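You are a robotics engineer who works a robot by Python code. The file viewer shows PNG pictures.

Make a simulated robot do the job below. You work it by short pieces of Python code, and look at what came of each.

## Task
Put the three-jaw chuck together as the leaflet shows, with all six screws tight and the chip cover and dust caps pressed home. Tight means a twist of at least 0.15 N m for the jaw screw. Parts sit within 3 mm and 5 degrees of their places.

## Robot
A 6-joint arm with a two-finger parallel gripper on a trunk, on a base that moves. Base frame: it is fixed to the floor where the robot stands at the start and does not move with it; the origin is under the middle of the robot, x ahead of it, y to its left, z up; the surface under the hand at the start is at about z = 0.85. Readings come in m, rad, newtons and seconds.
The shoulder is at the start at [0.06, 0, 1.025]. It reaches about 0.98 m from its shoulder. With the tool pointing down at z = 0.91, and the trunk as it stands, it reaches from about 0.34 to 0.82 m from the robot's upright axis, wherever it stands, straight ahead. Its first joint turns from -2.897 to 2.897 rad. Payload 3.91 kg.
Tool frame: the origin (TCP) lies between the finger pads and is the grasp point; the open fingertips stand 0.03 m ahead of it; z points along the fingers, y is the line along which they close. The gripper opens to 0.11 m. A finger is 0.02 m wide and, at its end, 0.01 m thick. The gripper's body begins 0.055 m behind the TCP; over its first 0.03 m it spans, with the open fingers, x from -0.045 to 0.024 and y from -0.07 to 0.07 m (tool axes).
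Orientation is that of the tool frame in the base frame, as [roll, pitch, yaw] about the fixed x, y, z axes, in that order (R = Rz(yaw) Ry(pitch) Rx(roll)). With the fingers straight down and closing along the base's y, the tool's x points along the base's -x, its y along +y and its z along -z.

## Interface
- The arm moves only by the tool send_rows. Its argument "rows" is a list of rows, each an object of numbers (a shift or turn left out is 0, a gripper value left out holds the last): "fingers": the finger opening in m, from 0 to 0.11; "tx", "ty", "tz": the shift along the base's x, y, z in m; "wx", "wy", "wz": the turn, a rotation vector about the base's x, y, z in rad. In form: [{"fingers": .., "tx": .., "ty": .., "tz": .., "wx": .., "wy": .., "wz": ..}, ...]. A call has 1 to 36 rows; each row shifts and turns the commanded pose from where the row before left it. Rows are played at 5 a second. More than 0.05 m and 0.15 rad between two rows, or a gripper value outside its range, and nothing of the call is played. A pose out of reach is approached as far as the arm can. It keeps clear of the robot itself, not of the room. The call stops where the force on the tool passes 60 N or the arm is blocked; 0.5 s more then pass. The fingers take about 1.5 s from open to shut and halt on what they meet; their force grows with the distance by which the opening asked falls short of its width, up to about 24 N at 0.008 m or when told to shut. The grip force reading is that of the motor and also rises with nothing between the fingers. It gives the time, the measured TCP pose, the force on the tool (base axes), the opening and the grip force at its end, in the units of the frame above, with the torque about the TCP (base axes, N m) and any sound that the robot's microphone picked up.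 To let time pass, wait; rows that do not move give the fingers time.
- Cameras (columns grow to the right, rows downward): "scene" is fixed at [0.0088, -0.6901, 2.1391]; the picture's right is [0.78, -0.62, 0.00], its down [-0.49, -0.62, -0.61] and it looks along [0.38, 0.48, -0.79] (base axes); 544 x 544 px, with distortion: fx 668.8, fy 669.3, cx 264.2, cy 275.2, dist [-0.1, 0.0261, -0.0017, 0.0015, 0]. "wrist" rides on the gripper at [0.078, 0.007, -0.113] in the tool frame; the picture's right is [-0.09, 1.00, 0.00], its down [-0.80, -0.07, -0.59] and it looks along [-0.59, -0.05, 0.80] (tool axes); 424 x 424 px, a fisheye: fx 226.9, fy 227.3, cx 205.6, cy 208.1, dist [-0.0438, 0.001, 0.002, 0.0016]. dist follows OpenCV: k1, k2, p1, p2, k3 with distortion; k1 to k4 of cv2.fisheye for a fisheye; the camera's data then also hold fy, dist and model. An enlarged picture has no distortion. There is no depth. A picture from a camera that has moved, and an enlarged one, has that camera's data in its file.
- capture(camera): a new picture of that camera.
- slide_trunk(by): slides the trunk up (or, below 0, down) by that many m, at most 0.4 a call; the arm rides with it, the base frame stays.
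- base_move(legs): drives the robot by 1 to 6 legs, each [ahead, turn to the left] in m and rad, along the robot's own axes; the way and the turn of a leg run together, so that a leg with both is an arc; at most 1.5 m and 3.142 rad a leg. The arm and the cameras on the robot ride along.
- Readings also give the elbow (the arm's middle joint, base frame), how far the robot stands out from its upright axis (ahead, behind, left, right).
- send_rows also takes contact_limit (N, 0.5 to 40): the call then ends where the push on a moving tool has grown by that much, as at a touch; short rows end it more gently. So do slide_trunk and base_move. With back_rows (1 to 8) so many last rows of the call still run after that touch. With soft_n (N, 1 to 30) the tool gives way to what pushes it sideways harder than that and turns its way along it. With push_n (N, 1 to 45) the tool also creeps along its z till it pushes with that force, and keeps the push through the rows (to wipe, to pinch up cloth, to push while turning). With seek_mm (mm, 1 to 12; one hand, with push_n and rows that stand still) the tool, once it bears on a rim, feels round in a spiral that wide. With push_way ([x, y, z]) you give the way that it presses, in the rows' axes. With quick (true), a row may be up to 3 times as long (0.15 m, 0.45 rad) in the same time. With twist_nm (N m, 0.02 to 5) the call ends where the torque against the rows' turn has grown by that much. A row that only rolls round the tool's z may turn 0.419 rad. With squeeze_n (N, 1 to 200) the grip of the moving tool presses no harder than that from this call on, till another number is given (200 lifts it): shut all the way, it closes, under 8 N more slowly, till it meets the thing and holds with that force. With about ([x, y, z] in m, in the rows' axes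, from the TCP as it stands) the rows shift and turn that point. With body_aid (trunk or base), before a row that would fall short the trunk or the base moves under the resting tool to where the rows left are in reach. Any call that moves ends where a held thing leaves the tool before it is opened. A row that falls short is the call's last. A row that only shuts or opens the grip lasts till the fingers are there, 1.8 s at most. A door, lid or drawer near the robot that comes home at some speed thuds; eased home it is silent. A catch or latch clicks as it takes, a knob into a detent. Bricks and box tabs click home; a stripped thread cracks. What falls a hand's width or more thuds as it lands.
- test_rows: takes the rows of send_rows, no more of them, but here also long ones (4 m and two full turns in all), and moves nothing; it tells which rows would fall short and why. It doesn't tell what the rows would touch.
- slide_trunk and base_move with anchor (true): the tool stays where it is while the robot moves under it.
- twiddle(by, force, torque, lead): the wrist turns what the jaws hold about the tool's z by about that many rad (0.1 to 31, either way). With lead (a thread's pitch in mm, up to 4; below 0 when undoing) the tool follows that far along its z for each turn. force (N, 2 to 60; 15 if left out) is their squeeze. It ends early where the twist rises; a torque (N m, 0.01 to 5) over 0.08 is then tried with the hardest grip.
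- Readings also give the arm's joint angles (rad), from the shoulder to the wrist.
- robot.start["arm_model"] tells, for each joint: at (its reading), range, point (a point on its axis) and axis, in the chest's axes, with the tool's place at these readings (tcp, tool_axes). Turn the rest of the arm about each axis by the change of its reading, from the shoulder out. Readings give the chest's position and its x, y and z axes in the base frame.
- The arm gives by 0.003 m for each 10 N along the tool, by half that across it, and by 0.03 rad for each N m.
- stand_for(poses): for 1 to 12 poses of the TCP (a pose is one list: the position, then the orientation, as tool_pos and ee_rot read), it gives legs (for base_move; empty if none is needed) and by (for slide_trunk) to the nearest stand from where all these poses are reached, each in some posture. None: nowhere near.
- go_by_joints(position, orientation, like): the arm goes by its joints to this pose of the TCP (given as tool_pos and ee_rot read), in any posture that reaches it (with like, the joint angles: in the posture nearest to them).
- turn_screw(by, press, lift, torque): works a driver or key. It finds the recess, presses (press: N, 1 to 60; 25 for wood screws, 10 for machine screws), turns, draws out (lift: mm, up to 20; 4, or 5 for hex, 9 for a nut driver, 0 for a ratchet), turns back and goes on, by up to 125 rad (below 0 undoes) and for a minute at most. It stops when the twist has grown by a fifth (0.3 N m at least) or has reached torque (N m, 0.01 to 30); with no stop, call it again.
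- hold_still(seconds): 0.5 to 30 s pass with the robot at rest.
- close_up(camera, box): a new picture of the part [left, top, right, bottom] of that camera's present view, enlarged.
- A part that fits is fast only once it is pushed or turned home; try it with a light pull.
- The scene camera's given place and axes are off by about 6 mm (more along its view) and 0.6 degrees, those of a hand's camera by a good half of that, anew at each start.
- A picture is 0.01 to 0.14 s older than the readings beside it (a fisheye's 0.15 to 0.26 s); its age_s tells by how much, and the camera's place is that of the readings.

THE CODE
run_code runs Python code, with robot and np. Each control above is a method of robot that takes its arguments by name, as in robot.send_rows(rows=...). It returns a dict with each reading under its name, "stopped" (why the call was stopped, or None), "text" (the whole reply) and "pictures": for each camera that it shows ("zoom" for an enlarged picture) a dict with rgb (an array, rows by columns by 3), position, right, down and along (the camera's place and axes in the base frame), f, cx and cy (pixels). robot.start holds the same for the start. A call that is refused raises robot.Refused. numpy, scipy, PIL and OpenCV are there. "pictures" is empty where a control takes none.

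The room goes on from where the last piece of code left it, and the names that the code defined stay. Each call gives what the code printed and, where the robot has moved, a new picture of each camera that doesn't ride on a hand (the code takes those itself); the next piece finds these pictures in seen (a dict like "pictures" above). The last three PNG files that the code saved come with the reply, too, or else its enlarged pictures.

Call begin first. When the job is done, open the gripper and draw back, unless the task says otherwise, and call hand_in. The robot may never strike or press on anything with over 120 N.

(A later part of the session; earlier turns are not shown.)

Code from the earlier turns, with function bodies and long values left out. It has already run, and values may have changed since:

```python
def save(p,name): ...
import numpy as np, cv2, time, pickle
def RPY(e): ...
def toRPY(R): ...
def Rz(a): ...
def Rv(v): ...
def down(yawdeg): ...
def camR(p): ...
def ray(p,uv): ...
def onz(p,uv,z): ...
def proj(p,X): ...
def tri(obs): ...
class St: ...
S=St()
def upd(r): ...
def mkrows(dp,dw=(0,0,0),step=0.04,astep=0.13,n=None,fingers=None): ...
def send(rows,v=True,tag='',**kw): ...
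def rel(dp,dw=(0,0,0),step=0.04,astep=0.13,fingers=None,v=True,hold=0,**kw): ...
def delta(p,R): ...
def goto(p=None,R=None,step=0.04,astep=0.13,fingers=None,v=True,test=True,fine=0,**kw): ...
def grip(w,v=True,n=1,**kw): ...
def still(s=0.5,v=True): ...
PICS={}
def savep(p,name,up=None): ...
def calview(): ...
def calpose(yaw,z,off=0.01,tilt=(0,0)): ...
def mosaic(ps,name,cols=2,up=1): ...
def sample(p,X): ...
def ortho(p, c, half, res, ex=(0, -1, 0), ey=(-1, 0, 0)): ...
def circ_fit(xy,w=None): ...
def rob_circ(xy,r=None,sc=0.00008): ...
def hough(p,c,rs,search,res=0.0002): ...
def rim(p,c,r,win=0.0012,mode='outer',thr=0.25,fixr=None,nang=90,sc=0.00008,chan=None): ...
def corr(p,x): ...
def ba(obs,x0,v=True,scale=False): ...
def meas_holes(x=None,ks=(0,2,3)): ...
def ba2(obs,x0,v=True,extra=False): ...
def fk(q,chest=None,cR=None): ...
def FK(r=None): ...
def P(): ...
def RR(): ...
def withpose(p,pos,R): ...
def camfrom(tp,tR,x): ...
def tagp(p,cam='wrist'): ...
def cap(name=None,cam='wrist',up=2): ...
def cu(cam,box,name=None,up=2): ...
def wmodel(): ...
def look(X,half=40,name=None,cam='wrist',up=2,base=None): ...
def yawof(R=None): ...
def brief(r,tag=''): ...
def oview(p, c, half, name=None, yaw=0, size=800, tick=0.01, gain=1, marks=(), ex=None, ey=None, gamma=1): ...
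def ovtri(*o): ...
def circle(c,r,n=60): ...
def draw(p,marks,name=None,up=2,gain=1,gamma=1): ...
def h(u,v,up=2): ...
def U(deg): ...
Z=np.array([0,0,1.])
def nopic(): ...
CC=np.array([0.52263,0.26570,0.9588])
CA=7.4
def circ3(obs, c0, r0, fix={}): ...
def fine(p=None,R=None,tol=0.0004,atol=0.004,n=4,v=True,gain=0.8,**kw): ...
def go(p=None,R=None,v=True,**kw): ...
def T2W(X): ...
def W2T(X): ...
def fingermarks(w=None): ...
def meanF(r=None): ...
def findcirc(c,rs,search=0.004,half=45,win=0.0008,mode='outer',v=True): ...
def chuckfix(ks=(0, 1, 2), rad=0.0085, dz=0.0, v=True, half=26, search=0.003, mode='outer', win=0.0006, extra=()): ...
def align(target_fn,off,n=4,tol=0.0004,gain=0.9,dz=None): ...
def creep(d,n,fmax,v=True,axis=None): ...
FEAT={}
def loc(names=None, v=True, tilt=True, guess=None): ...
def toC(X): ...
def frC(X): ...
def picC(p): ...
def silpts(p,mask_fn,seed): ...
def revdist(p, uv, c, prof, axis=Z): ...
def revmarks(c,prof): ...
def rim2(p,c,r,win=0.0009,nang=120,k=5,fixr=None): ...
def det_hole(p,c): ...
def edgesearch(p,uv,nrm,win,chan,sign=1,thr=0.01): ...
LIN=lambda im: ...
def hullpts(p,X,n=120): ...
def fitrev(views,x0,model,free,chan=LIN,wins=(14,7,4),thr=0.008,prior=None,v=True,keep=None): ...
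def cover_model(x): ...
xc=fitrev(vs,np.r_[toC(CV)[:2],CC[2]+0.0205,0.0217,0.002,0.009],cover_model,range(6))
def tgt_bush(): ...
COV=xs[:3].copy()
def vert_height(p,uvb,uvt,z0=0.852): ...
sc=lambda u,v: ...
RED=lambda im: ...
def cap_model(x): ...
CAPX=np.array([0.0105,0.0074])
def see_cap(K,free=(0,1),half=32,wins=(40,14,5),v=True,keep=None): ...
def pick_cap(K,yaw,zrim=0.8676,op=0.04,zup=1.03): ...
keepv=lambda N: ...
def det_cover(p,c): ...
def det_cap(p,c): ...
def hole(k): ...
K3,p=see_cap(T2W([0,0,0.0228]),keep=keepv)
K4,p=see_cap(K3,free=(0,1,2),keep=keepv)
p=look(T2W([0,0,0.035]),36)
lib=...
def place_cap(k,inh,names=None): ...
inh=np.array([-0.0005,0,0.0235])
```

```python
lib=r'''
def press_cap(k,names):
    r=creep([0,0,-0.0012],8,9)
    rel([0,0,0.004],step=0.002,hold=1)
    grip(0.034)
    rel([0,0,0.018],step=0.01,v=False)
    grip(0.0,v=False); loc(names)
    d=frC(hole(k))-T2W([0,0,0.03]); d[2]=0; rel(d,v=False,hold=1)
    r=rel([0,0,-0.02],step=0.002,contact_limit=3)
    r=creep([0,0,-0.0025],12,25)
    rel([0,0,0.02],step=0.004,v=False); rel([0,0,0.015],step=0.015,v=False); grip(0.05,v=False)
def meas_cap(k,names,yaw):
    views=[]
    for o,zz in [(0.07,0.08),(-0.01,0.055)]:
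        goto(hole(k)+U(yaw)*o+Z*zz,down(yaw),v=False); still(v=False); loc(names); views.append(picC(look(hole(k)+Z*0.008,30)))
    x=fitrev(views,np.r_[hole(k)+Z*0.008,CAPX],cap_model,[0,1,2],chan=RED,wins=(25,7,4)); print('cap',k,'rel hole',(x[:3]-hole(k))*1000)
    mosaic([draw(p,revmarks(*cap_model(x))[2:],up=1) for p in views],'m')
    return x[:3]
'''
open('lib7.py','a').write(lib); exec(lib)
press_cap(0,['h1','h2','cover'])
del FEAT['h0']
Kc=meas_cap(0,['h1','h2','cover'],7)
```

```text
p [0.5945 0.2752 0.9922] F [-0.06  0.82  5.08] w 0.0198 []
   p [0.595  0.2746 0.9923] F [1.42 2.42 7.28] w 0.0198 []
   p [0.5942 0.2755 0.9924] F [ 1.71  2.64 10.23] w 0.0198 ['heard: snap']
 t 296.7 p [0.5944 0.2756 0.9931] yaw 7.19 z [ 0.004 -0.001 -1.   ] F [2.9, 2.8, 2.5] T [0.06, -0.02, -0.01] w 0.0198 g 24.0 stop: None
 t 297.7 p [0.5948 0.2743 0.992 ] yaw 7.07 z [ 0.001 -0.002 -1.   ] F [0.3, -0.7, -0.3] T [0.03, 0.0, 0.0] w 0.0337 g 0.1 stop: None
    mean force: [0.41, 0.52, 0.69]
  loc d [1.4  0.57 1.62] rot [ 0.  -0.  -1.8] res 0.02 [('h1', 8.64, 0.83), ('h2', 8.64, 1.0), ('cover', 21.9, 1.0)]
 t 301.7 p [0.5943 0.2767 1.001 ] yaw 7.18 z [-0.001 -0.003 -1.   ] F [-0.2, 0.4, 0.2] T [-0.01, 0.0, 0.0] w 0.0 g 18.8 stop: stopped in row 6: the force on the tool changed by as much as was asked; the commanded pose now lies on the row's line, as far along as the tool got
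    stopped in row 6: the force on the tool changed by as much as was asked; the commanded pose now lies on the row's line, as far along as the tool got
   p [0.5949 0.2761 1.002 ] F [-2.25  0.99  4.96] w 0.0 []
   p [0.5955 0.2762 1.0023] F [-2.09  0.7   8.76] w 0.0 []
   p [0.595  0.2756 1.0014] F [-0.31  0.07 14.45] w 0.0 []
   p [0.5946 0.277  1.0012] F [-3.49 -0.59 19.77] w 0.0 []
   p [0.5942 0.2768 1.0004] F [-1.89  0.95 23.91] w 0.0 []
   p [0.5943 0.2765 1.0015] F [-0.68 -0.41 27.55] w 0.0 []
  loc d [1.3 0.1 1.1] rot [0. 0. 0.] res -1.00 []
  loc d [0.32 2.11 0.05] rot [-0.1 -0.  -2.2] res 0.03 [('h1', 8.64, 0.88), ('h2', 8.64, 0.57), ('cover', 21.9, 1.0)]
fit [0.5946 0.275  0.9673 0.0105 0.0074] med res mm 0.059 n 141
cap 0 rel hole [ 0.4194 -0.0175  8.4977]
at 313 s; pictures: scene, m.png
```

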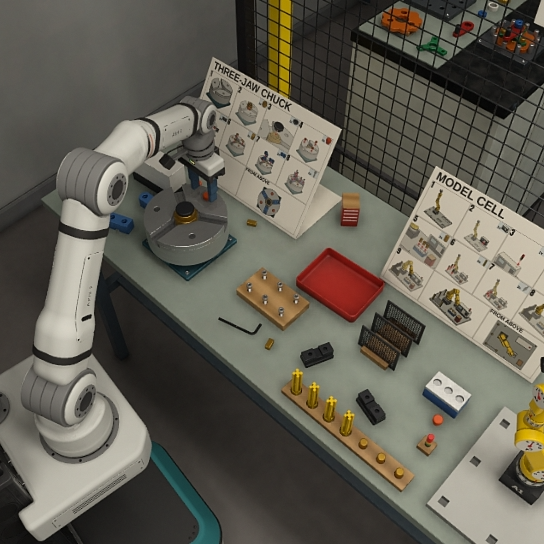

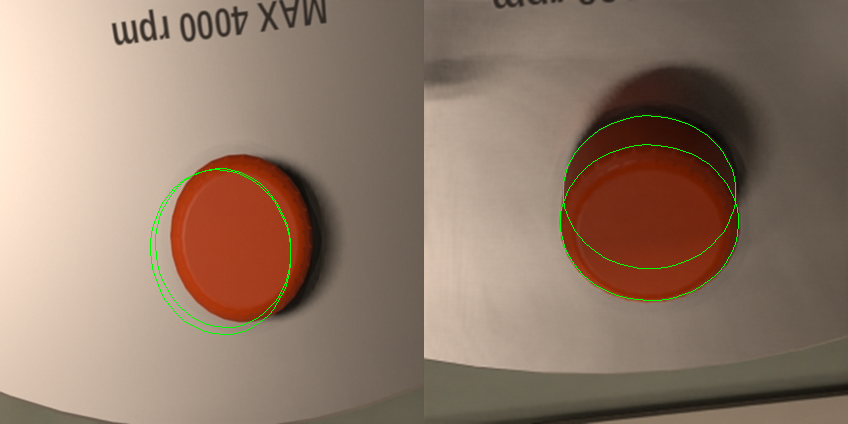

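```python
FEAT['c0']=dict(c=hole(0)+[0.0002,0,0.0081],r=0.0105,det=det_cap,sd=0.00012)
base=CC+[0.02,0,0.075]
goto(base,down(7),v=False)
DATA=[]
for d in [(0,0.03,0),(0,-0.03,0),(0,-0.03,0),(0,0.03,0),(0.03,0,0),(-0.03,0,0),(-0.02,0,0),(0.02,0,0),(0,0,0.03),(0,0,-0.03),(0,0,0.03),(0,0,-0.03)]:
    rel(d,v=False); r=still(v=False); x=loc(v=False); w=cap()
    mount=np.array([0.0788,0.0077,-0.1131])
    camtcp=w['nom'][0]-RR()@mount
    print(d,'FK-true',(x[:3]*1000).round(1),'rd-true',((np.array(r['tool_pos'])-toC(P()))*1000).round(1),'cam-true',((camtcp-toC(P()))*1000).round(1),'chest',r['chest position'],np.array(r['chest axes'])[2,:2],S.nobs)
nopic()
```

```text
(0, 0.03, 0) FK-true [0.4 2.5 1.9] rd-true [0.3 0.7 1.2] cam-true [-0.4  0.2  0.7] chest [-0.0002, 0.0015, 1.0249] [0.0001 0.0001] 4
(0, -0.03, 0) FK-true [0.3 2.4 0.9] rd-true [-0.7  0.9  0.8] cam-true [0.3 1.2 1.2] chest [-0.0002, 0.0014, 1.0249] [0.0001 0.    ] 4
(0, -0.03, 0) FK-true [0.3 2.1 0.5] rd-true [1.1 2.5 0.7] cam-true [-0.1  0.6  0.6] chest [-0.0002, 0.0015, 1.0249] [0.0001 0.0001] 4
(0, 0.03, 0) FK-true [0.1 2.2 1.3] rd-true [ 0.6  0.  -0.1] cam-true [0.2 2.2 1.2] chest [-0.0002, 0.0015, 1.0249] [0.0001 0.0001] 4
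(0.03, 0, 0) FK-true [0.8 3.  1.3] rd-true [1.  1.2 1. ] cam-true [1.8 0.6 1. ] chest [-0.0001, 0.0015, 1.0249] [0.0001 0.0001] 4
(-0.03, 0, 0) FK-true [1.6 0.4 1. ] rd-true [1.4 0.9 1.3] cam-true [1.1 1.5 0.6] chest [0.0011, -0.0003, 1.0249] [0.0001 0.    ] 4
(-0.02, 0, 0) FK-true [1.7 0.3 0.9] rd-true [0.5 0.5 0.7] cam-true [0.  1.  0.3] chest [0.0011, -0.0002, 1.0249] [0.0001 0.0001] 4
(0.02, 0, 0) FK-true [1.3 0.5 0.8] rd-true [-0.   1.1  0.3] cam-true [-0.1  0.7  1.8] chest [0.0011, -0.0003, 1.0249] [0.0002 0.    ] 4
(0, 0, 0.03) FK-true [1.9 0.3 1.1] rd-true [0.1 0.2 1.2] cam-true [-0.8  1.2  1.3] chest [0.0011, -0.0003, 1.0249] [0.0001 0.0001] 4
(0, 0, -0.03) FK-true [2.1 0.6 1. ] rd-true [0.6 1.6 0.3] cam-true [-0.1  1.1  0.7] chest [0.0012, -0.0002, 1.0249] [0.0002 0.0001] 4
(0, 0, 0.03) FK-true [1.7 0.8 0.8] rd-true [-0.3  0.7  0.7] cam-true [ 0.  -0.7  0.8] chest [0.0011, -0.0003, 1.0249] [0.0001 0.    ] 4
(0, 0, -0.03) FK-true [1.8 1.1 1. ] rd-true [-0.   0.3 -0.1] cam-true [0.6 1.1 0.3] chest [0.0012, -0.0002, 1.0249] [0.0002 0.0001] 4
at 328 s; pictures: scene
```

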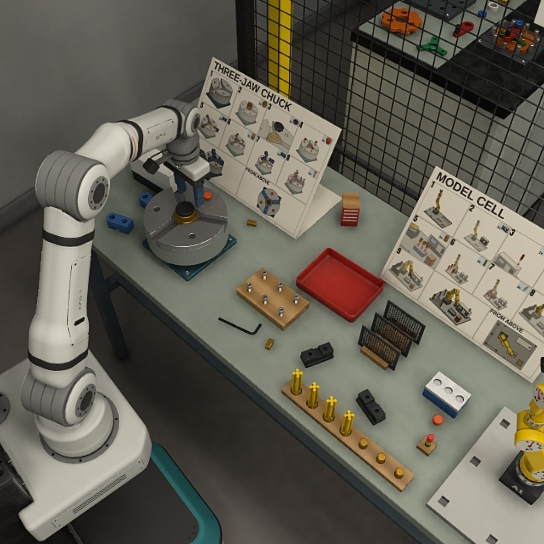

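```python
lib=r'''
def FK(r=None):
    r=r or S.last
    cR=np.array(r['chest axes'],float); ch=np.array(r['chest position'],float)
    mine=S.chest+np.r_[cR[2,:2]*S.chest[2],0]
    if np.abs(ch-mine).max()>0.005:
        S.chest=ch-np.r_[cR[2,:2]*ch[2],0]; mine=ch; print('chest reset',S.chest)
    return fk(r['joint angles'],mine,cR)
'''
open('lib7.py','a').write(lib); exec(lib)
S.chest=np.array([-0.0003,-0.0007,1.0239]); S.dch=np.array([0.0004,0.0003,0.0])
loc()
K3=np.array([0.648,-0.452,0.8676])
goto([0.6,0.1,1.07],down(0),v=False)
goto([0.62,-0.3,1.05],down(-20),v=False)
goto([0.648,-0.445,1.02],down(-30),v=False); still()
cap('c')
K3,p=see_cap(K3,half=45); savep(p,'a.png',2)
print(robot.test_rows(rows=mkrows(K3+Z*0.0234-P()))['text'], S.last['joint angles'])
```

```text
loc d [ 0.48  0.67 -0.02] rot [ 0.1 -0.4 -0.3] res 0.10 [('h1', 8.64, 0.93), ('h2', 8.64, 1.0), ('cover', 21.9, 1.0), ('c0', 10.5, 1.0)]
 t 333.5 p [ 0.6471 -0.4458  1.0192] yaw -30.30 z [ 0.001 -0.003 -1.   ] F [0.1, 0.2, -0.6] T [0.01, 0.0, -0.03] w 0.0499 g 0.2 stop: None
    mean force: [0.21, -0.07, 0.13]
fit [ 0.6439 -0.4542  0.8676  0.0105  0.0074] med res mm 0.172 n 120
every row is in reach [0.648, 1.051, 0.0, 0.529, -0.002, 1.559, -0.119]
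at 333 s; pictures: scene, c.png, a.png
```

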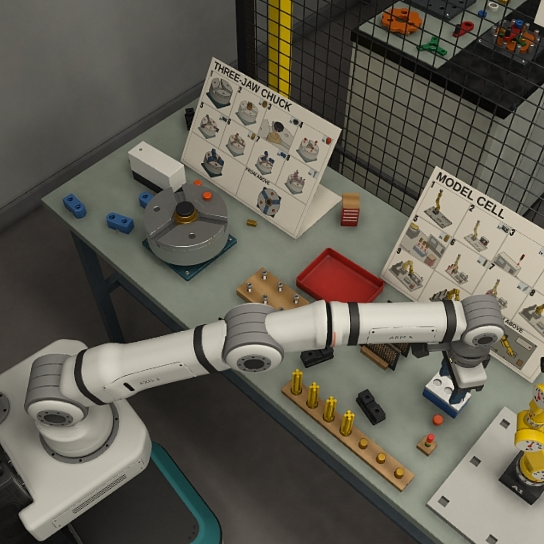

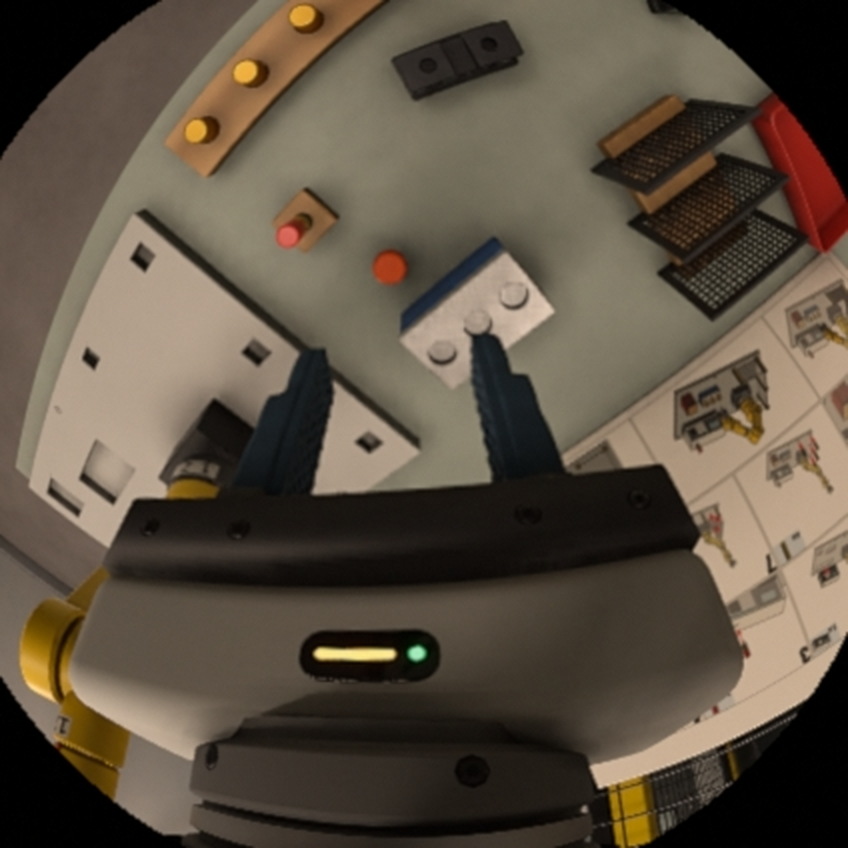

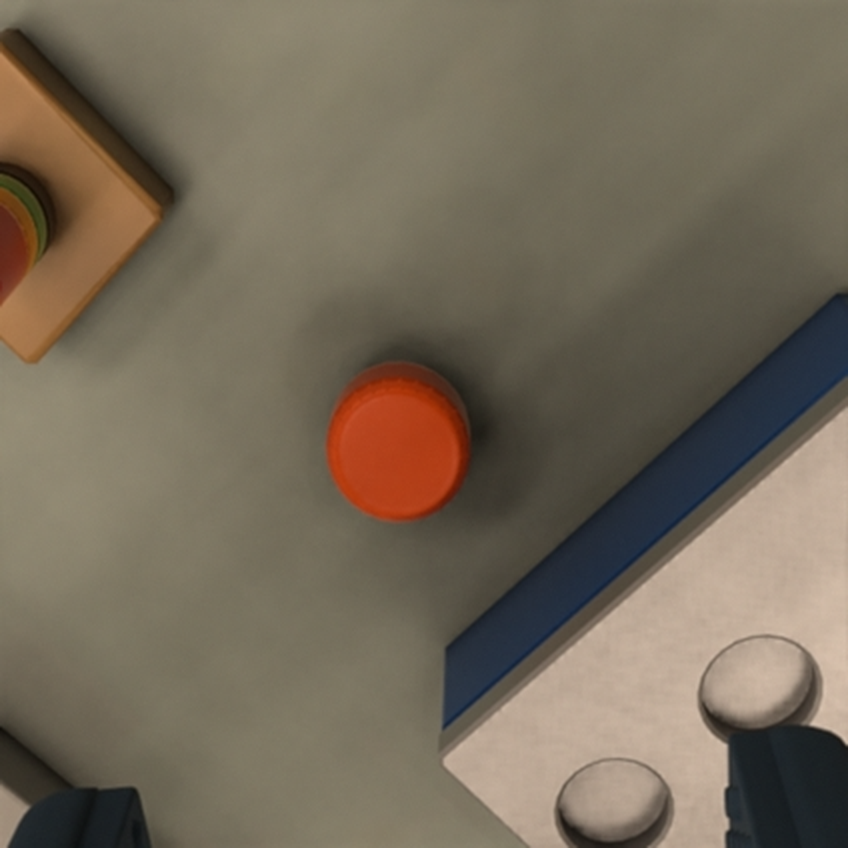

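```python
print(onz(PICS['c'],h(404,330),0.852),onz(PICS['c'],h(497,240),0.852),onz(PICS['c'],h(205,440),0.87))
goto([0.644,-0.454,0.99],down(7),v=False)
inh=pick_cap(K3,7,op=0.038,zup=1.04)
```

```text
[ 0.688  -0.4771  0.852 ] [ 0.6702 -0.391   0.852 ] [ 0.6593 -0.6578  0.87  ]
fine 2 p [ 0.6441 -0.4541  0.9125] err mm [ 0.19  0.11 -0.06] mrad [0.3 0.5 2.9]
fit [ 0.6435 -0.4533  0.8676  0.0105  0.0074] med res mm 0.177 n 120
cap [ 0.6435 -0.4533  0.8676] moved [-0.5  1.   0. ]
fit [ 0.6429 -0.4529  0.8676  0.0105  0.0074] med res mm 0.203 n 118
in tool [ 1.6941  1.9381 23.1526]
 t 342.2 p [ 0.6428 -0.4531  0.8913] yaw 7.17 z [ 0.006 -0.005 -1.   ] F [0.0, 0.8, 0.5] T [0.01, 0.01, -0.03] w 0.0196 g 24.2 stop: None
    mean force: [0.21, 0.14, 0.09]
fit [ 0.6428 -0.4509  1.0192  0.0105  0.0074] med res mm 0.075 n 74
fit [ 0.645  -0.4509  1.016   0.0105  0.0074] med res mm 0.088 n 84
in hand [-0.098   0.3067 23.7119] free [-2.2676 -0.0356 26.8746]
at 345 s; pictures: scene, a.png
```

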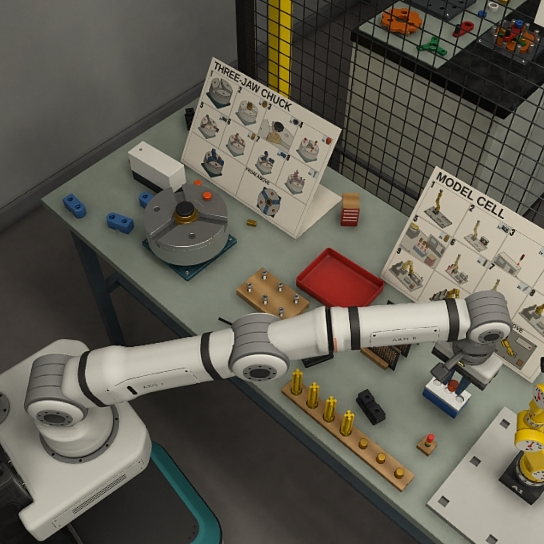

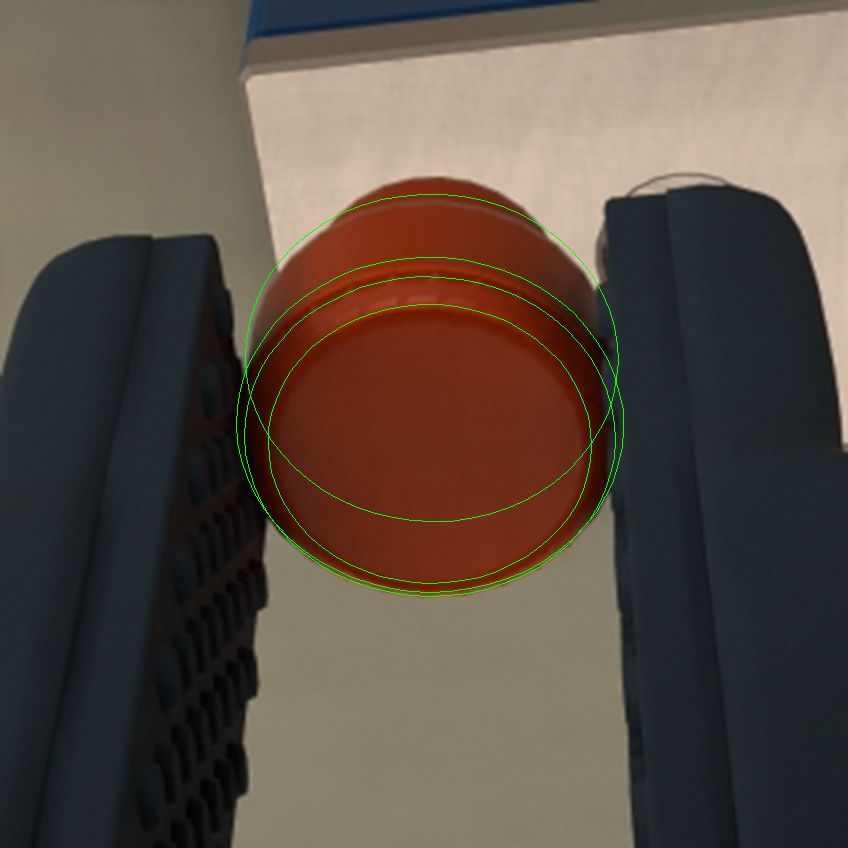

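```python
goto([0.6,-0.2,1.07],down(-30),v=False)
goto(hole(2)+Z*0.10,down(-113),v=False)
go(hole(2)+S.dch+Z*(0.042+0.018),down(-113))
K3,p=see_cap(T2W([-0.002,0,0.0265]),keep=keepv); K4,p=see_cap(K3,free=(0,1,2),keep=keepv)
print('in hand',W2T(K3)*1000,'free',W2T(K4)*1000)
draw(p,revmarks(*cap_model(np.r_[K4,CAPX])),'b');
inh=W2T(K4)
assert 0.025<inh[2]<0.028
place_cap(2,inh,['h1','c0','cover'])
```

```text
fine 3 p [0.4953 0.1994 1.0186] err mm [ 0.05  0.04 -0.23] mrad [-4.7 -3.8 -6.9]
fit [0.4946 0.1973 0.9921 0.0105 0.0074] med res mm 0.067 n 85
fit [0.4947 0.1974 0.9923 0.0105 0.0074] med res mm 0.077 n 85
in hand [-2.168   0.0056 26.5005] free [-2.0124  0.0343 26.2497]
  loc d [ 1.03 -0.14  0.32] rot [-0.  -0.  -0.7] res 0.02 [('h1', 8.64, 0.75), ('c0', 10.5, 1.0), ('cover', 21.9, 1.0)]
  loc d [ 0.84 -0.04  0.99] rot [-0.  -0.   1.3] res 0.02 [('h1', 8.64, 0.71), ('c0', 10.5, 1.0), ('cover', 21.9, 1.0)]
  align d mm [ 0.76 -0.03  0.  ] gap 3.8
  loc d [0.85 0.67 0.57] rot [-0.  -0.   1.3] res 0.02 [('h1', 8.64, 0.75), ('c0', 10.5, 1.0), ('cover', 21.9, 1.0)]
  align d mm [-0.1  0.7  0. ] gap 3.9
  loc d [0.9  0.12 0.18] rot [-0.  -0.   1.6] res 0.02 [('h1', 8.64, 0.76), ('c0', 10.5, 1.0), ('cover', 21.9, 1.0)]
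  align d mm [ 0.51 -0.04  0.  ] gap 3.7
  loc d [ 0.45 -0.06  0.06] rot [-0.  -0.   1.3] res 0.01 [('h1', 8.64, 0.77), ('c0', 10.5, 1.0), ('cover', 21.9, 1.0)]
  align d mm [0.48 0.   0.  ] gap 3.8
touch at 1.0011 seat at 0.9931
   p [0.4969 0.2016 1.004 ] F [ 0.27 -0.1   0.18] w 0.0196 []
   p [0.4968 0.2017 1.003 ] F [ 0.02 -0.03  0.08] w 0.0196 []
   p [0.4967 0.2011 1.0018] F [0.07 0.15 0.27] w 0.0196 []
   p [0.4966 0.2011 1.0009] F [-0.36 -0.1  -0.19] w 0.0196 []
   p [0.4968 0.2012 1.0009] F [-0.11 -0.01  0.13] w 0.0196 []
   p [0.497  0.2012 1.    ] F [-0.61 -0.45  1.76] w 0.0196 []
   p [0.496  0.2008 0.998 ] F [-1.42 -0.77  1.75] w 0.0196 []
   p [0.4966 0.201  0.9974] F [-0.84 -1.03  0.08] w 0.0196 []
   p [0.4966 0.2005 0.996 ] F [-2.24  0.75  0.82] w 0.0196 []
   p [0.4959 0.2008 0.9947] F [-1.29  0.46  0.42] w 0.0196 []
   p [0.4963 0.201  0.9934] F [-0.1  -0.13 -0.04] w 0.0196 []
   p [0.4964 0.2009 0.9934] F [-0.05  0.15  2.18] w 0.0196 []
   p [0.4963 0.2009 0.9935] F [ 0.02 -0.35  3.19] w 0.0196 []
  loc d [0.94 0.38 0.33] rot [-0.  -0.   0.5] res 0.02 [('h1', 8.64, 0.78), ('c0', 10.5, 1.0), ('cover', 21.9, 1.0)]
fit [0.4957 0.199  0.9672 0.0105 0.0074] med res mm 0.047 n 86
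cap rel hole [-0.1557 -0.4045  8.1071]
at 369 s; pictures: scene, b.png, a.png
```

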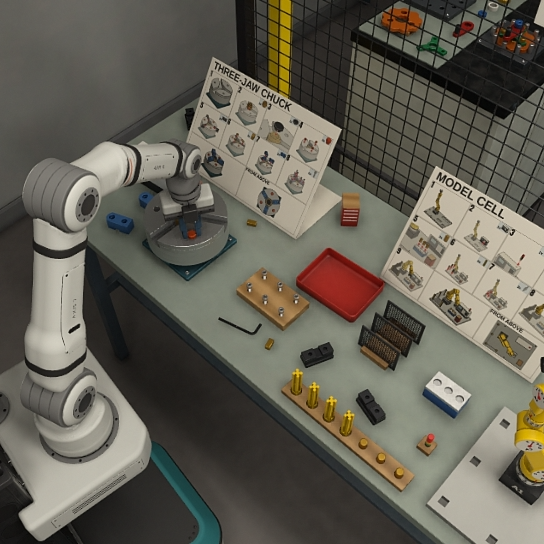

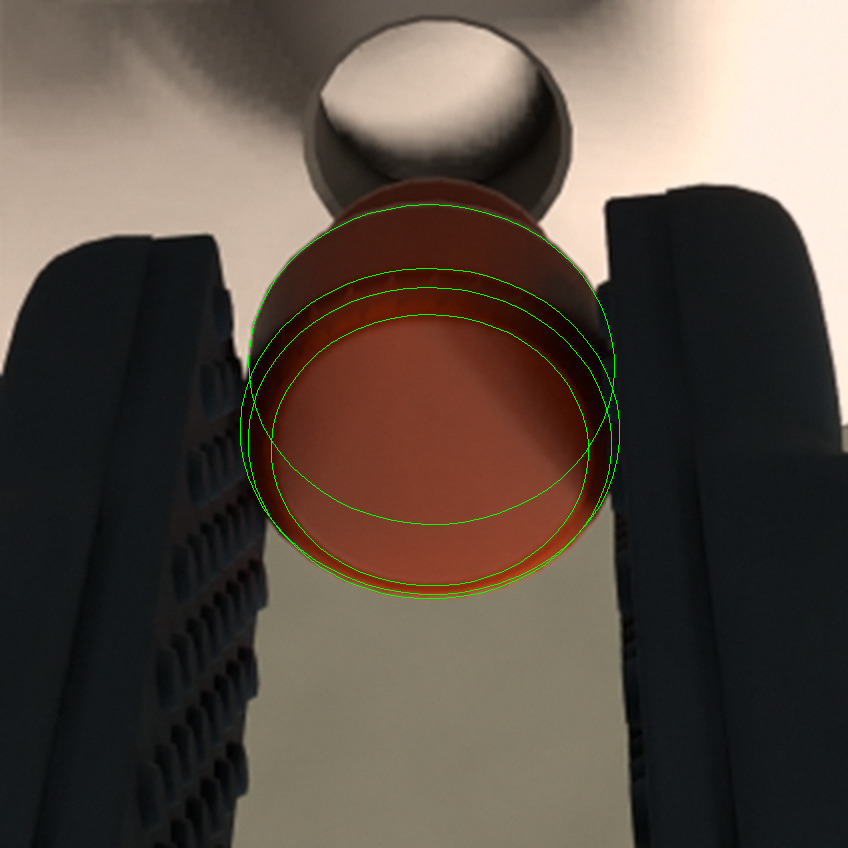

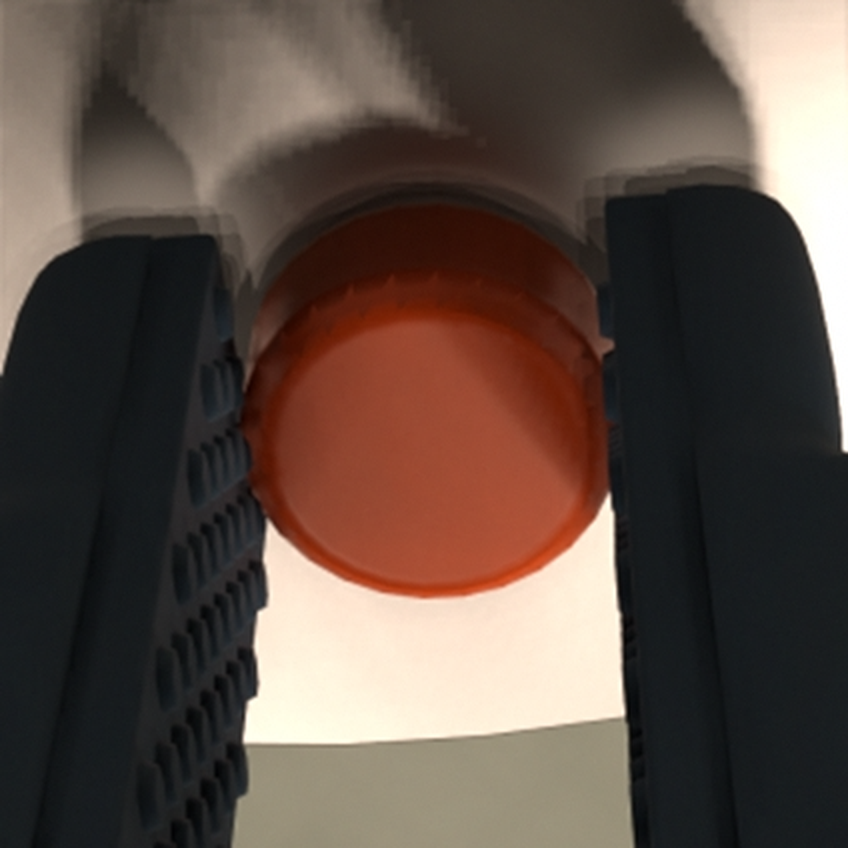

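```python
press_cap(2,['h1','c0','cover'])
del FEAT['h2']
views=[];v0=[]
for pos,yaw in [(CC+[0,-0.04,0.075],-113),(CC+[0.0,0,0.07],-50),(CC+[0.04,0,0.08],7)]:
    goto(pos,down(yaw),v=False); still(v=False); loc(); views.append(picC(look(hole(2)+Z*0.008,30)))
x=fitrev(views,np.r_[hole(2)+Z*0.008,CAPX],cap_model,[0,1,2],chan=RED,wins=(25,7,4)); print('cap rel hole',(x[:3]-hole(2))*1000)
FEAT['c2']=dict(c=x[:3].copy(),r=0.0105,det=det_cap,sd=0.00012)
goto([0.64,0.36,1.08],down(30),v=False); r=still()
print(np.array(r['tool_pos'])-P())
wa=cap('a')
pa=look([0.62,0.42,0.9],70,'b')
```

```text
p [0.4963 0.2005 0.993 ] F [-1.7  -2.2   5.43] w 0.0196 []
   p [0.4962 0.2008 0.9934] F [-1.65 -2.36 10.01] w 0.0196 ['heard: snap']
 t 371.6 p [0.496  0.2006 0.9936] yaw -113.32 z [-0.001 -0.007 -1.   ] F [-2.1, -2.9, 1.7] T [-0.04, 0.14, 0.02] w 0.0196 g 25.1 stop: None
 t 372.4 p [0.4972 0.2023 0.9933] yaw -113.32 z [ 0.003 -0.    -1.   ] F [-0.6, 0.5, -0.7] T [-0.02, 0.01, -0.02] w 0.0336 g 0.0 stop: None
    mean force: [-0.78, -1.49, 0.1]
  loc d [ 1.27 -0.19 -0.1 ] rot [-0.  -0.1  0.2] res 0.01 [('h1', 8.64, 0.75), ('c0', 10.5, 1.0), ('cover', 21.9, 1.0)]
 t 376.7 p [0.4959 0.1984 1.0004] yaw -113.38 z [ 0.005  0.    -1.   ] F [-0.2, -0.4, 1.7] T [0.02, 0.02, 0.02] w 0.0 g 19.3 stop: stopped in row 8: the force on the tool changed by as much as was asked; the commanded pose now lies on the row's line, as far along as the tool got
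    stopped in row 8: the force on the tool changed by as much as was asked; the commanded pose now lies on the row's line, as far along as the tool got
   p [0.4956 0.1983 1.0006] F [-0.27 -0.29  5.38] w 0.0 []
   p [0.495  0.1986 0.9997] F [ 1.06  2.18 12.32] w 0.0 []
   p [0.495  0.1986 0.9999] F [ 1.14  1.   16.67] w 0.0 []
   p [0.4956 0.1983 1.0002] F [ 1.3   1.26 22.6 ] w 0.0 []
   p [0.4954 0.1983 1.0003] F [ 1.17  1.25 27.26] w 0.0 []
  loc d [ 0.61 -0.16  0.53] rot [-0.  -0.1 -3.2] res 0.08 [('h1', 8.64, 0.65), ('cover', 21.9, 1.0), ('c0', 10.5, 1.0)]
  loc d [0.13 0.14 0.71] rot [-0.  -0.1 -1.9] res 0.03 [('h1', 8.64, 0.92), ('cover', 21.9, 1.0), ('c0', 10.5, 1.0)]
  loc d [ 0.76 -0.12  0.47] rot [-0.  -0.1  0.6] res 0.05 [('h1', 8.64, 0.87), ('cover', 21.9, 1.0), ('c0', 10.5, 1.0)]
fit [0.4946 0.199  0.9669 0.0105 0.0074] med res mm 0.076 n 276
cap rel hole [-0.2612 -0.056   8.0763]
 t 392.5 p [0.6399 0.3607 1.0794] yaw 29.91 z [ 0.005  0.003 -1.   ] F [0.5, -1.1, -0.3] T [0.0, 0.01, 0.02] w 0.0503 g 0.0 stop: None
    mean force: [-0.43, -0.11, -0.02]
[-0.0007  0.002  -0.0007]
at 392 s; pictures: scene, a.png, b.png
```

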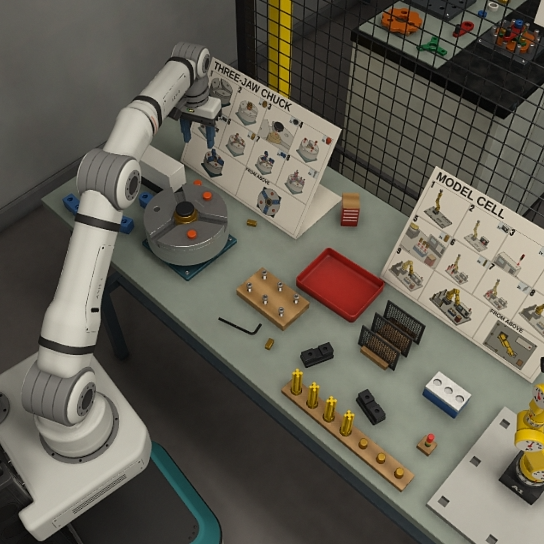

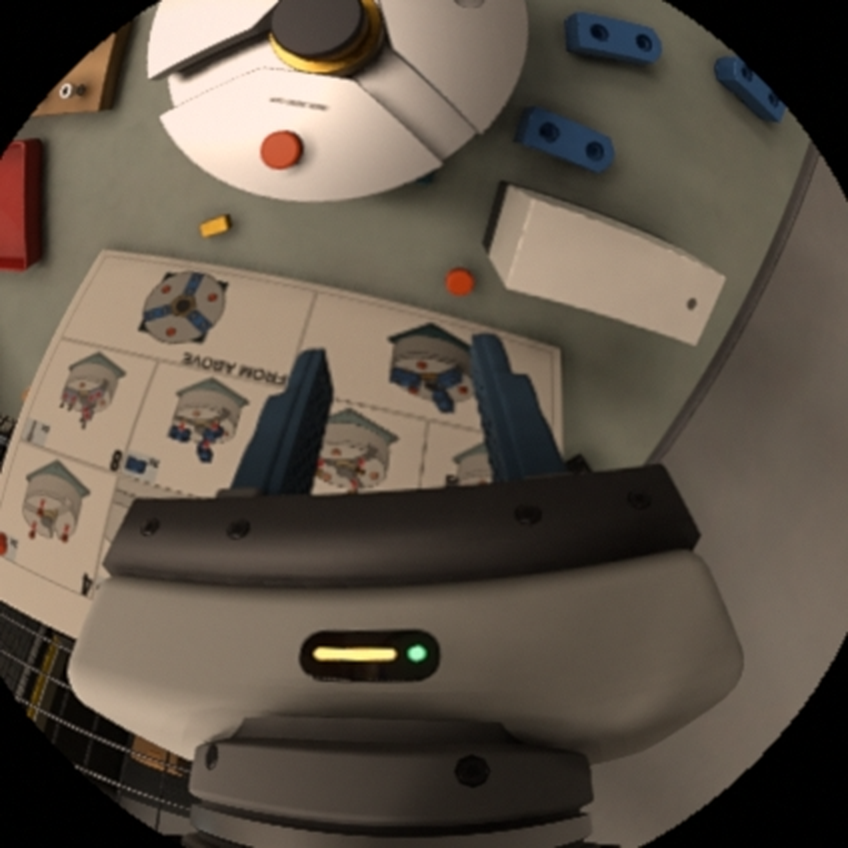

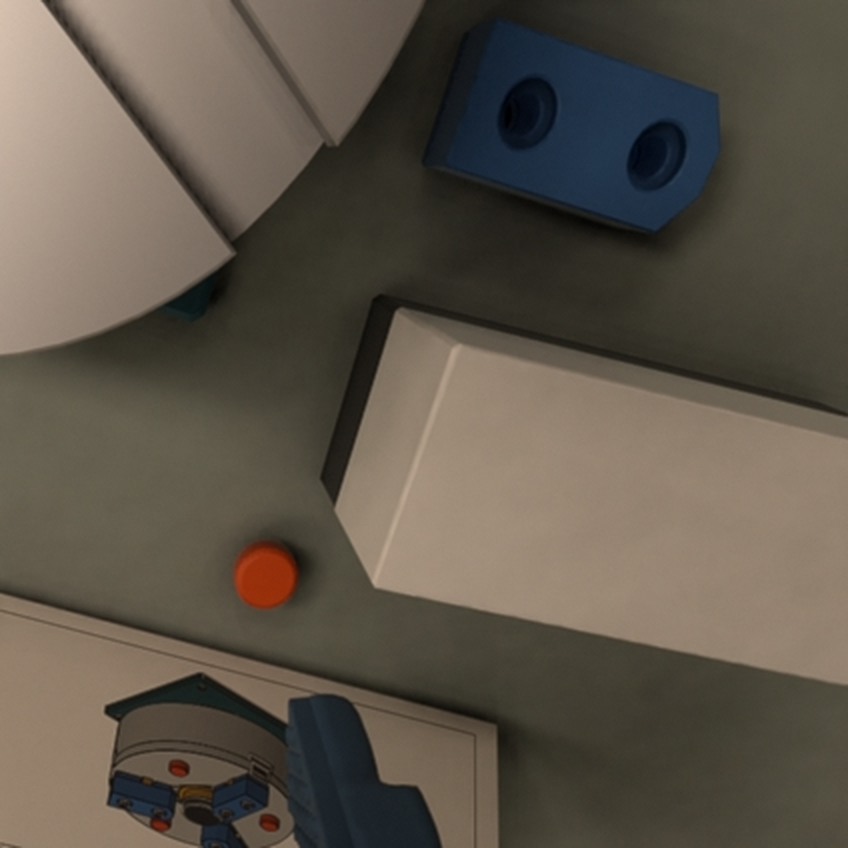

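```python
print('box bottom',onz(pa,h(376,296),0.852),onz(pa,h(321,480),0.852))
print('box top z',vert_height(pa,h(376,296),h(458,346)),vert_height(pa,h(321,480),h(374,586)))
print('cap',onz(pa,h(266,576),0.8686),'leaflet edge',onz(pa,h(0,594),0.852),onz(pa,h(497,724),0.852))
goto([0.50,0.46,1.08],down(10),v=False); r=still()
wb=cap('a')
pb=look([0.58,0.47,0.93],70,'b')
```

```text
box bottom [0.5693 0.4066 0.852 ] [0.6217 0.4179 0.852 ]
box top z (array([0.5693, 0.4066, 0.852 ]), np.float64(0.9474653359643946)) (array([0.6217, 0.4179, 0.852 ]), np.float64(0.9488339470821663))
cap [0.6528 0.4122 0.8686] leaflet edge [0.7012 0.3339 0.852 ] [0.6723 0.5244 0.852 ]
 t 394.4 p [0.4981 0.4599 1.0793] yaw 10.20 z [-0. -0. -1.] F [0.0, -1.0, 0.2] T [0.01, 0.02, 0.0] w 0.0503 g 0.0 stop: None
    mean force: [0.15, 0.22, 0.39]
at 394 s; pictures: scene, a.png, b.png
```

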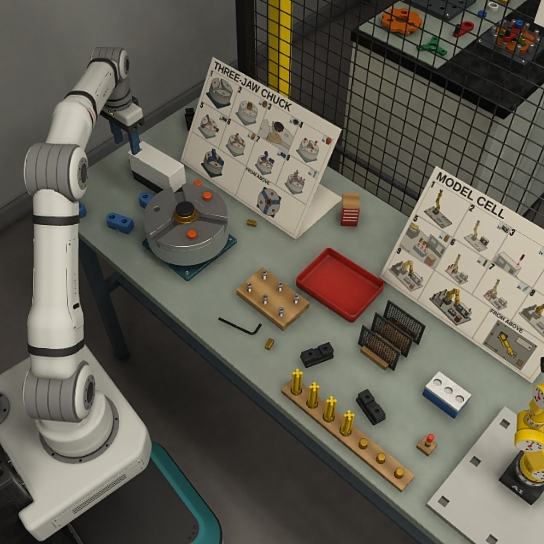

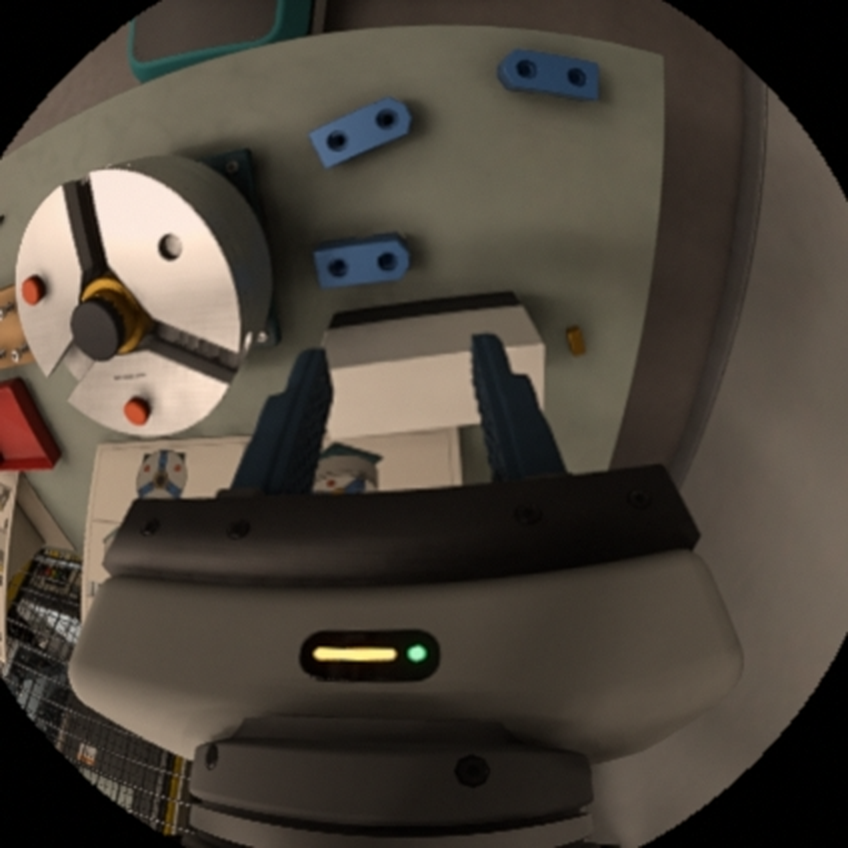

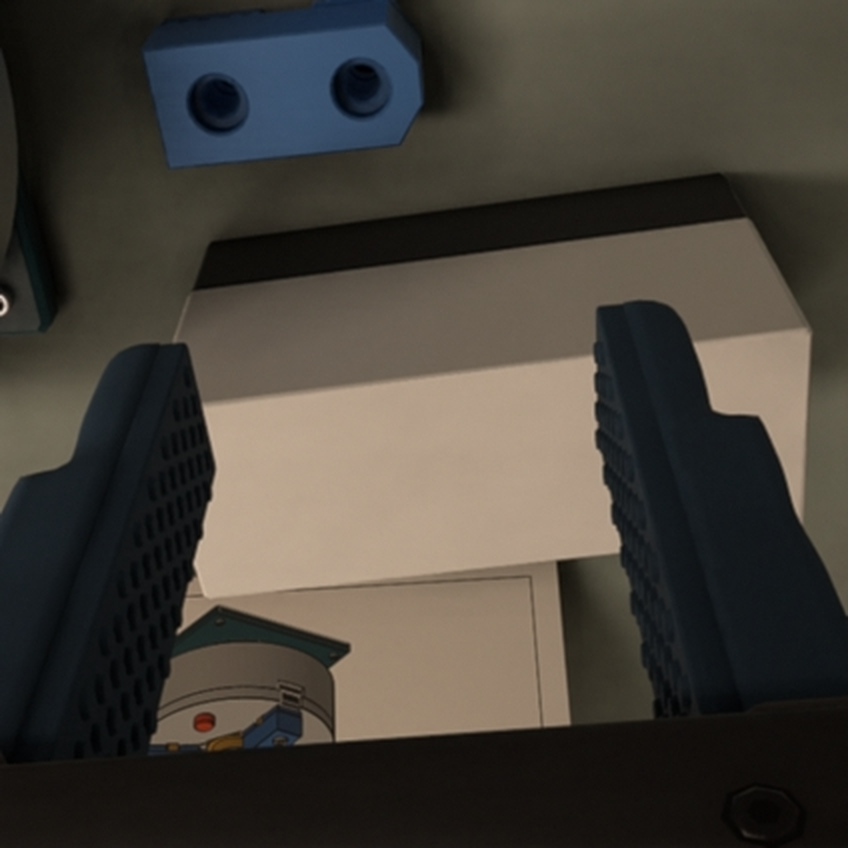

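```python
K1=np.array([0.6528,0.4122,0.8676])
grip(0.036,v=False)
goto([0.64,0.41,1.06],down(70),v=False)
goto([0.6528,0.4122,1.0],down(70),v=False); r=still()
Ka,p=see_cap(K1,half=30); Kb,p=see_cap(Ka,half=30,free=(0,1,2)); print(Ka,Kb,np.array(r['tool_pos'])-P())
R=down(13)
tgt=Ka+U(13)*0.002+Z*(0.03-0.0058)
go(np.r_[tgt[:2],1.0],R)
r=goto(tgt+Z*0.015,R,step=0.005,contact_limit=3); r=still()
look(Ka,40,'a')
cu('scene',[150,120,230,200],'b')
```

```text
t 398.5 p [0.6527 0.4116 1.0013] yaw 70.06 z [ 0.002  0.004 -1.   ] F [0.8, -1.2, -0.1] T [0.01, 0.0, 0.01] w 0.0364 g 0.0 stop: None
    mean force: [0.27, 0.09, 0.16]
fit [0.6524 0.4129 0.8676 0.0105 0.0074] med res mm 0.108 n 120
fit [0.6528 0.4135 0.8651 0.0105 0.0074] med res mm 0.030 n 120
[0.6524 0.4129 0.8676] [0.6528 0.4135 0.8651] [ 0.0009  0.0004 -0.0002]
fine 3 p [0.6549 0.4126 0.9995] err mm [ 0.59 -0.71 -0.5 ] mrad [-3.7  5.6  6.2]
 t 408.3 p [0.6546 0.413  0.9067] yaw 12.88 z [ 0.007 -0.001 -1.   ] F [-0.3, -0.2, -0.6] T [-0.01, -0.01, 0.0] w 0.0364 g 0.1 stop: None
 t 408.8 p [0.6541 0.4126 0.9061] yaw 12.82 z [ 0.005 -0.002 -1.   ] F [-0.1, 0.6, 0.3] T [0.02, -0.02, 0.0] w 0.0364 g 0.0 stop: None
    mean force: [-0.1, -0.09, -0.33]
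at 409 s; pictures: scene, a.png, b.png
```

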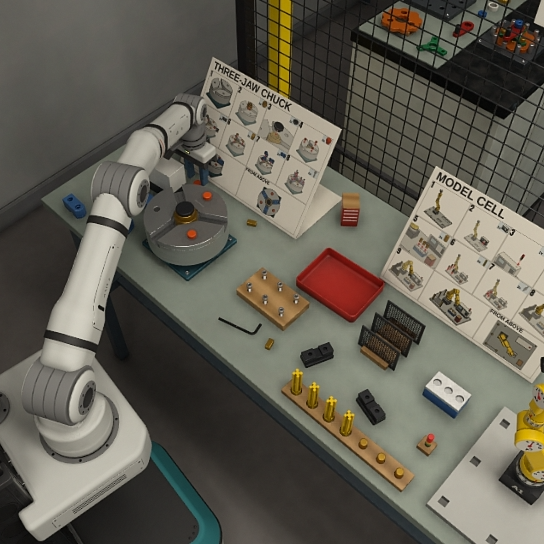

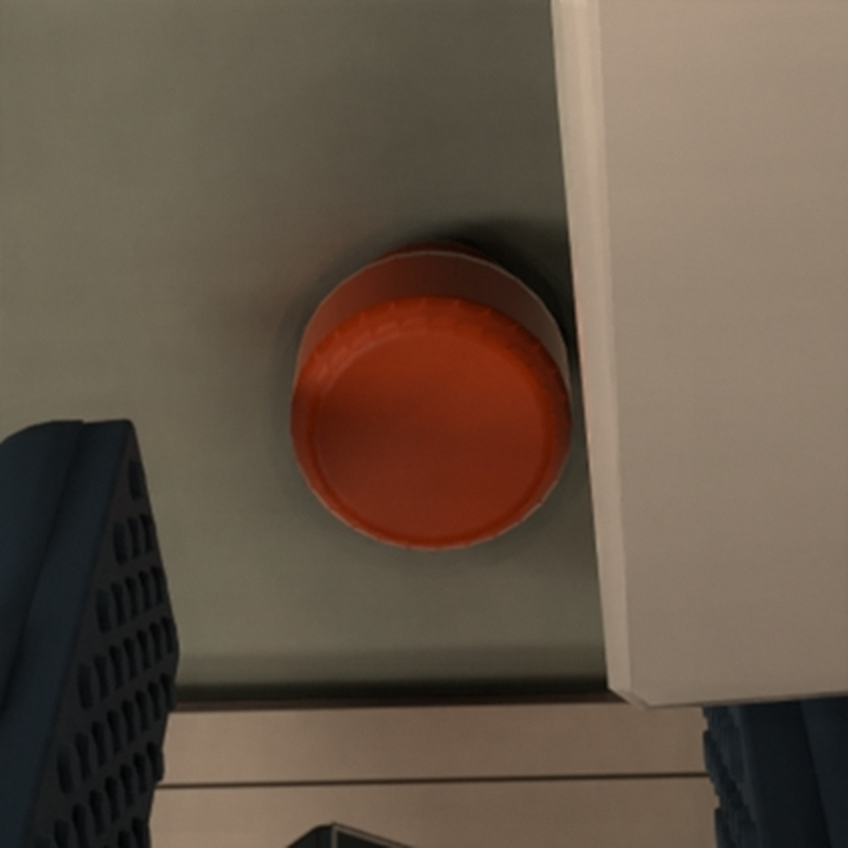

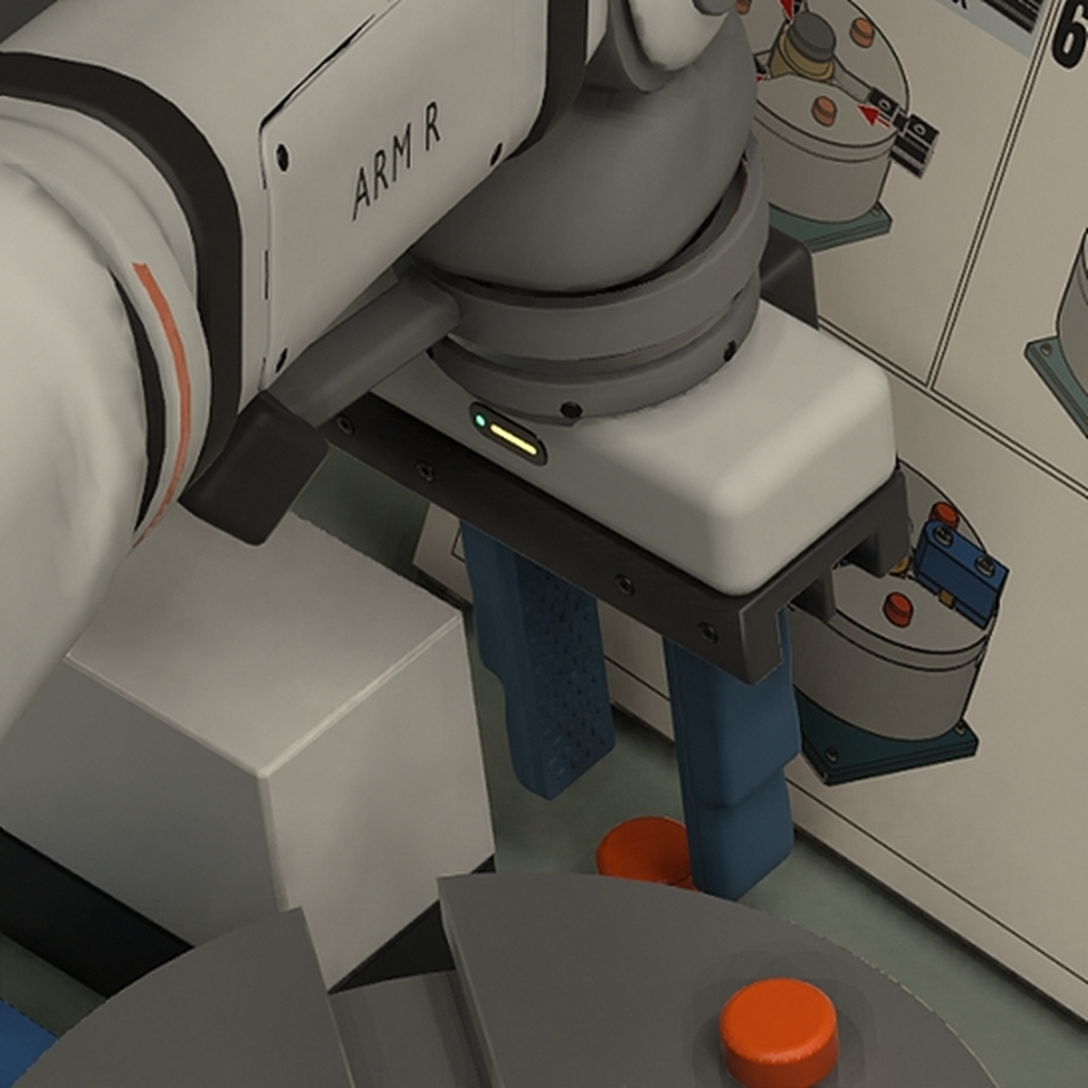

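```python
Kb,p=see_cap(Ka,free=(0,1,2),keep=lambda N:N[:,0]<0.9); print(Kb,W2T(Kb)*1000)
tgt=Kb+U(13)*0.0015+Z*(0.03-0.0055)
r=goto(tgt,R,step=0.003,contact_limit=3); r=still()
if not r['stopped']:
    grip(0.0,n=2)
    rel([0.001,0,0.02],step=0.005,contact_limit=3)
    goto(np.r_[P()[:2],1.05],R,step=0.02)
```

```text
fit [0.6527 0.4131 0.8651 0.0105 0.0074] med res mm 0.038 n 101
[0.6527 0.4131 0.8651] [ 1.3814  0.8919 40.9533]
 t 410.4 p [0.6551 0.4134 0.8908] yaw 12.95 z [-0.001  0.003 -1.   ] F [-0.7, 0.0, 0.8] T [0.01, 0.01, -0.04] w 0.0364 g 0.0 stop: None
 t 410.9 p [0.6549 0.4133 0.8902] yaw 12.95 z [-0.001  0.003 -1.   ] F [-0.3, -0.6, 1.3] T [0.03, 0.0, 0.0] w 0.0364 g 0.1 stop: None
    mean force: [0.04, -0.2, -0.22]
 t 411.9 p [0.6546 0.4122 0.8898] yaw 12.89 z [-0.001  0.003 -1.   ] F [-0.2, -0.2, 0.1] T [0.0, 0.06, -0.01] w 0.0194 g 23.7 stop: None
    mean force: [-0.01, -0.29, -0.1]
 t 413.3 p [0.6549 0.4134 0.9104] yaw 12.84 z [-0.001  0.003 -1.   ] F [0.8, 0.6, 0.5] T [-0.01, 0.0, -0.01] w 0.0194 g 24.4 stop: None
 t 415.1 p [0.6569 0.4131 1.0497] yaw 12.95 z [-0.005 -0.003 -1.   ] F [-0.5, -0.4, 0.6] T [0.01, -0.03, -0.03] w 0.0194 g 24.0 stop: None
at 415 s; pictures: scene, 1065_zoom.png
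```

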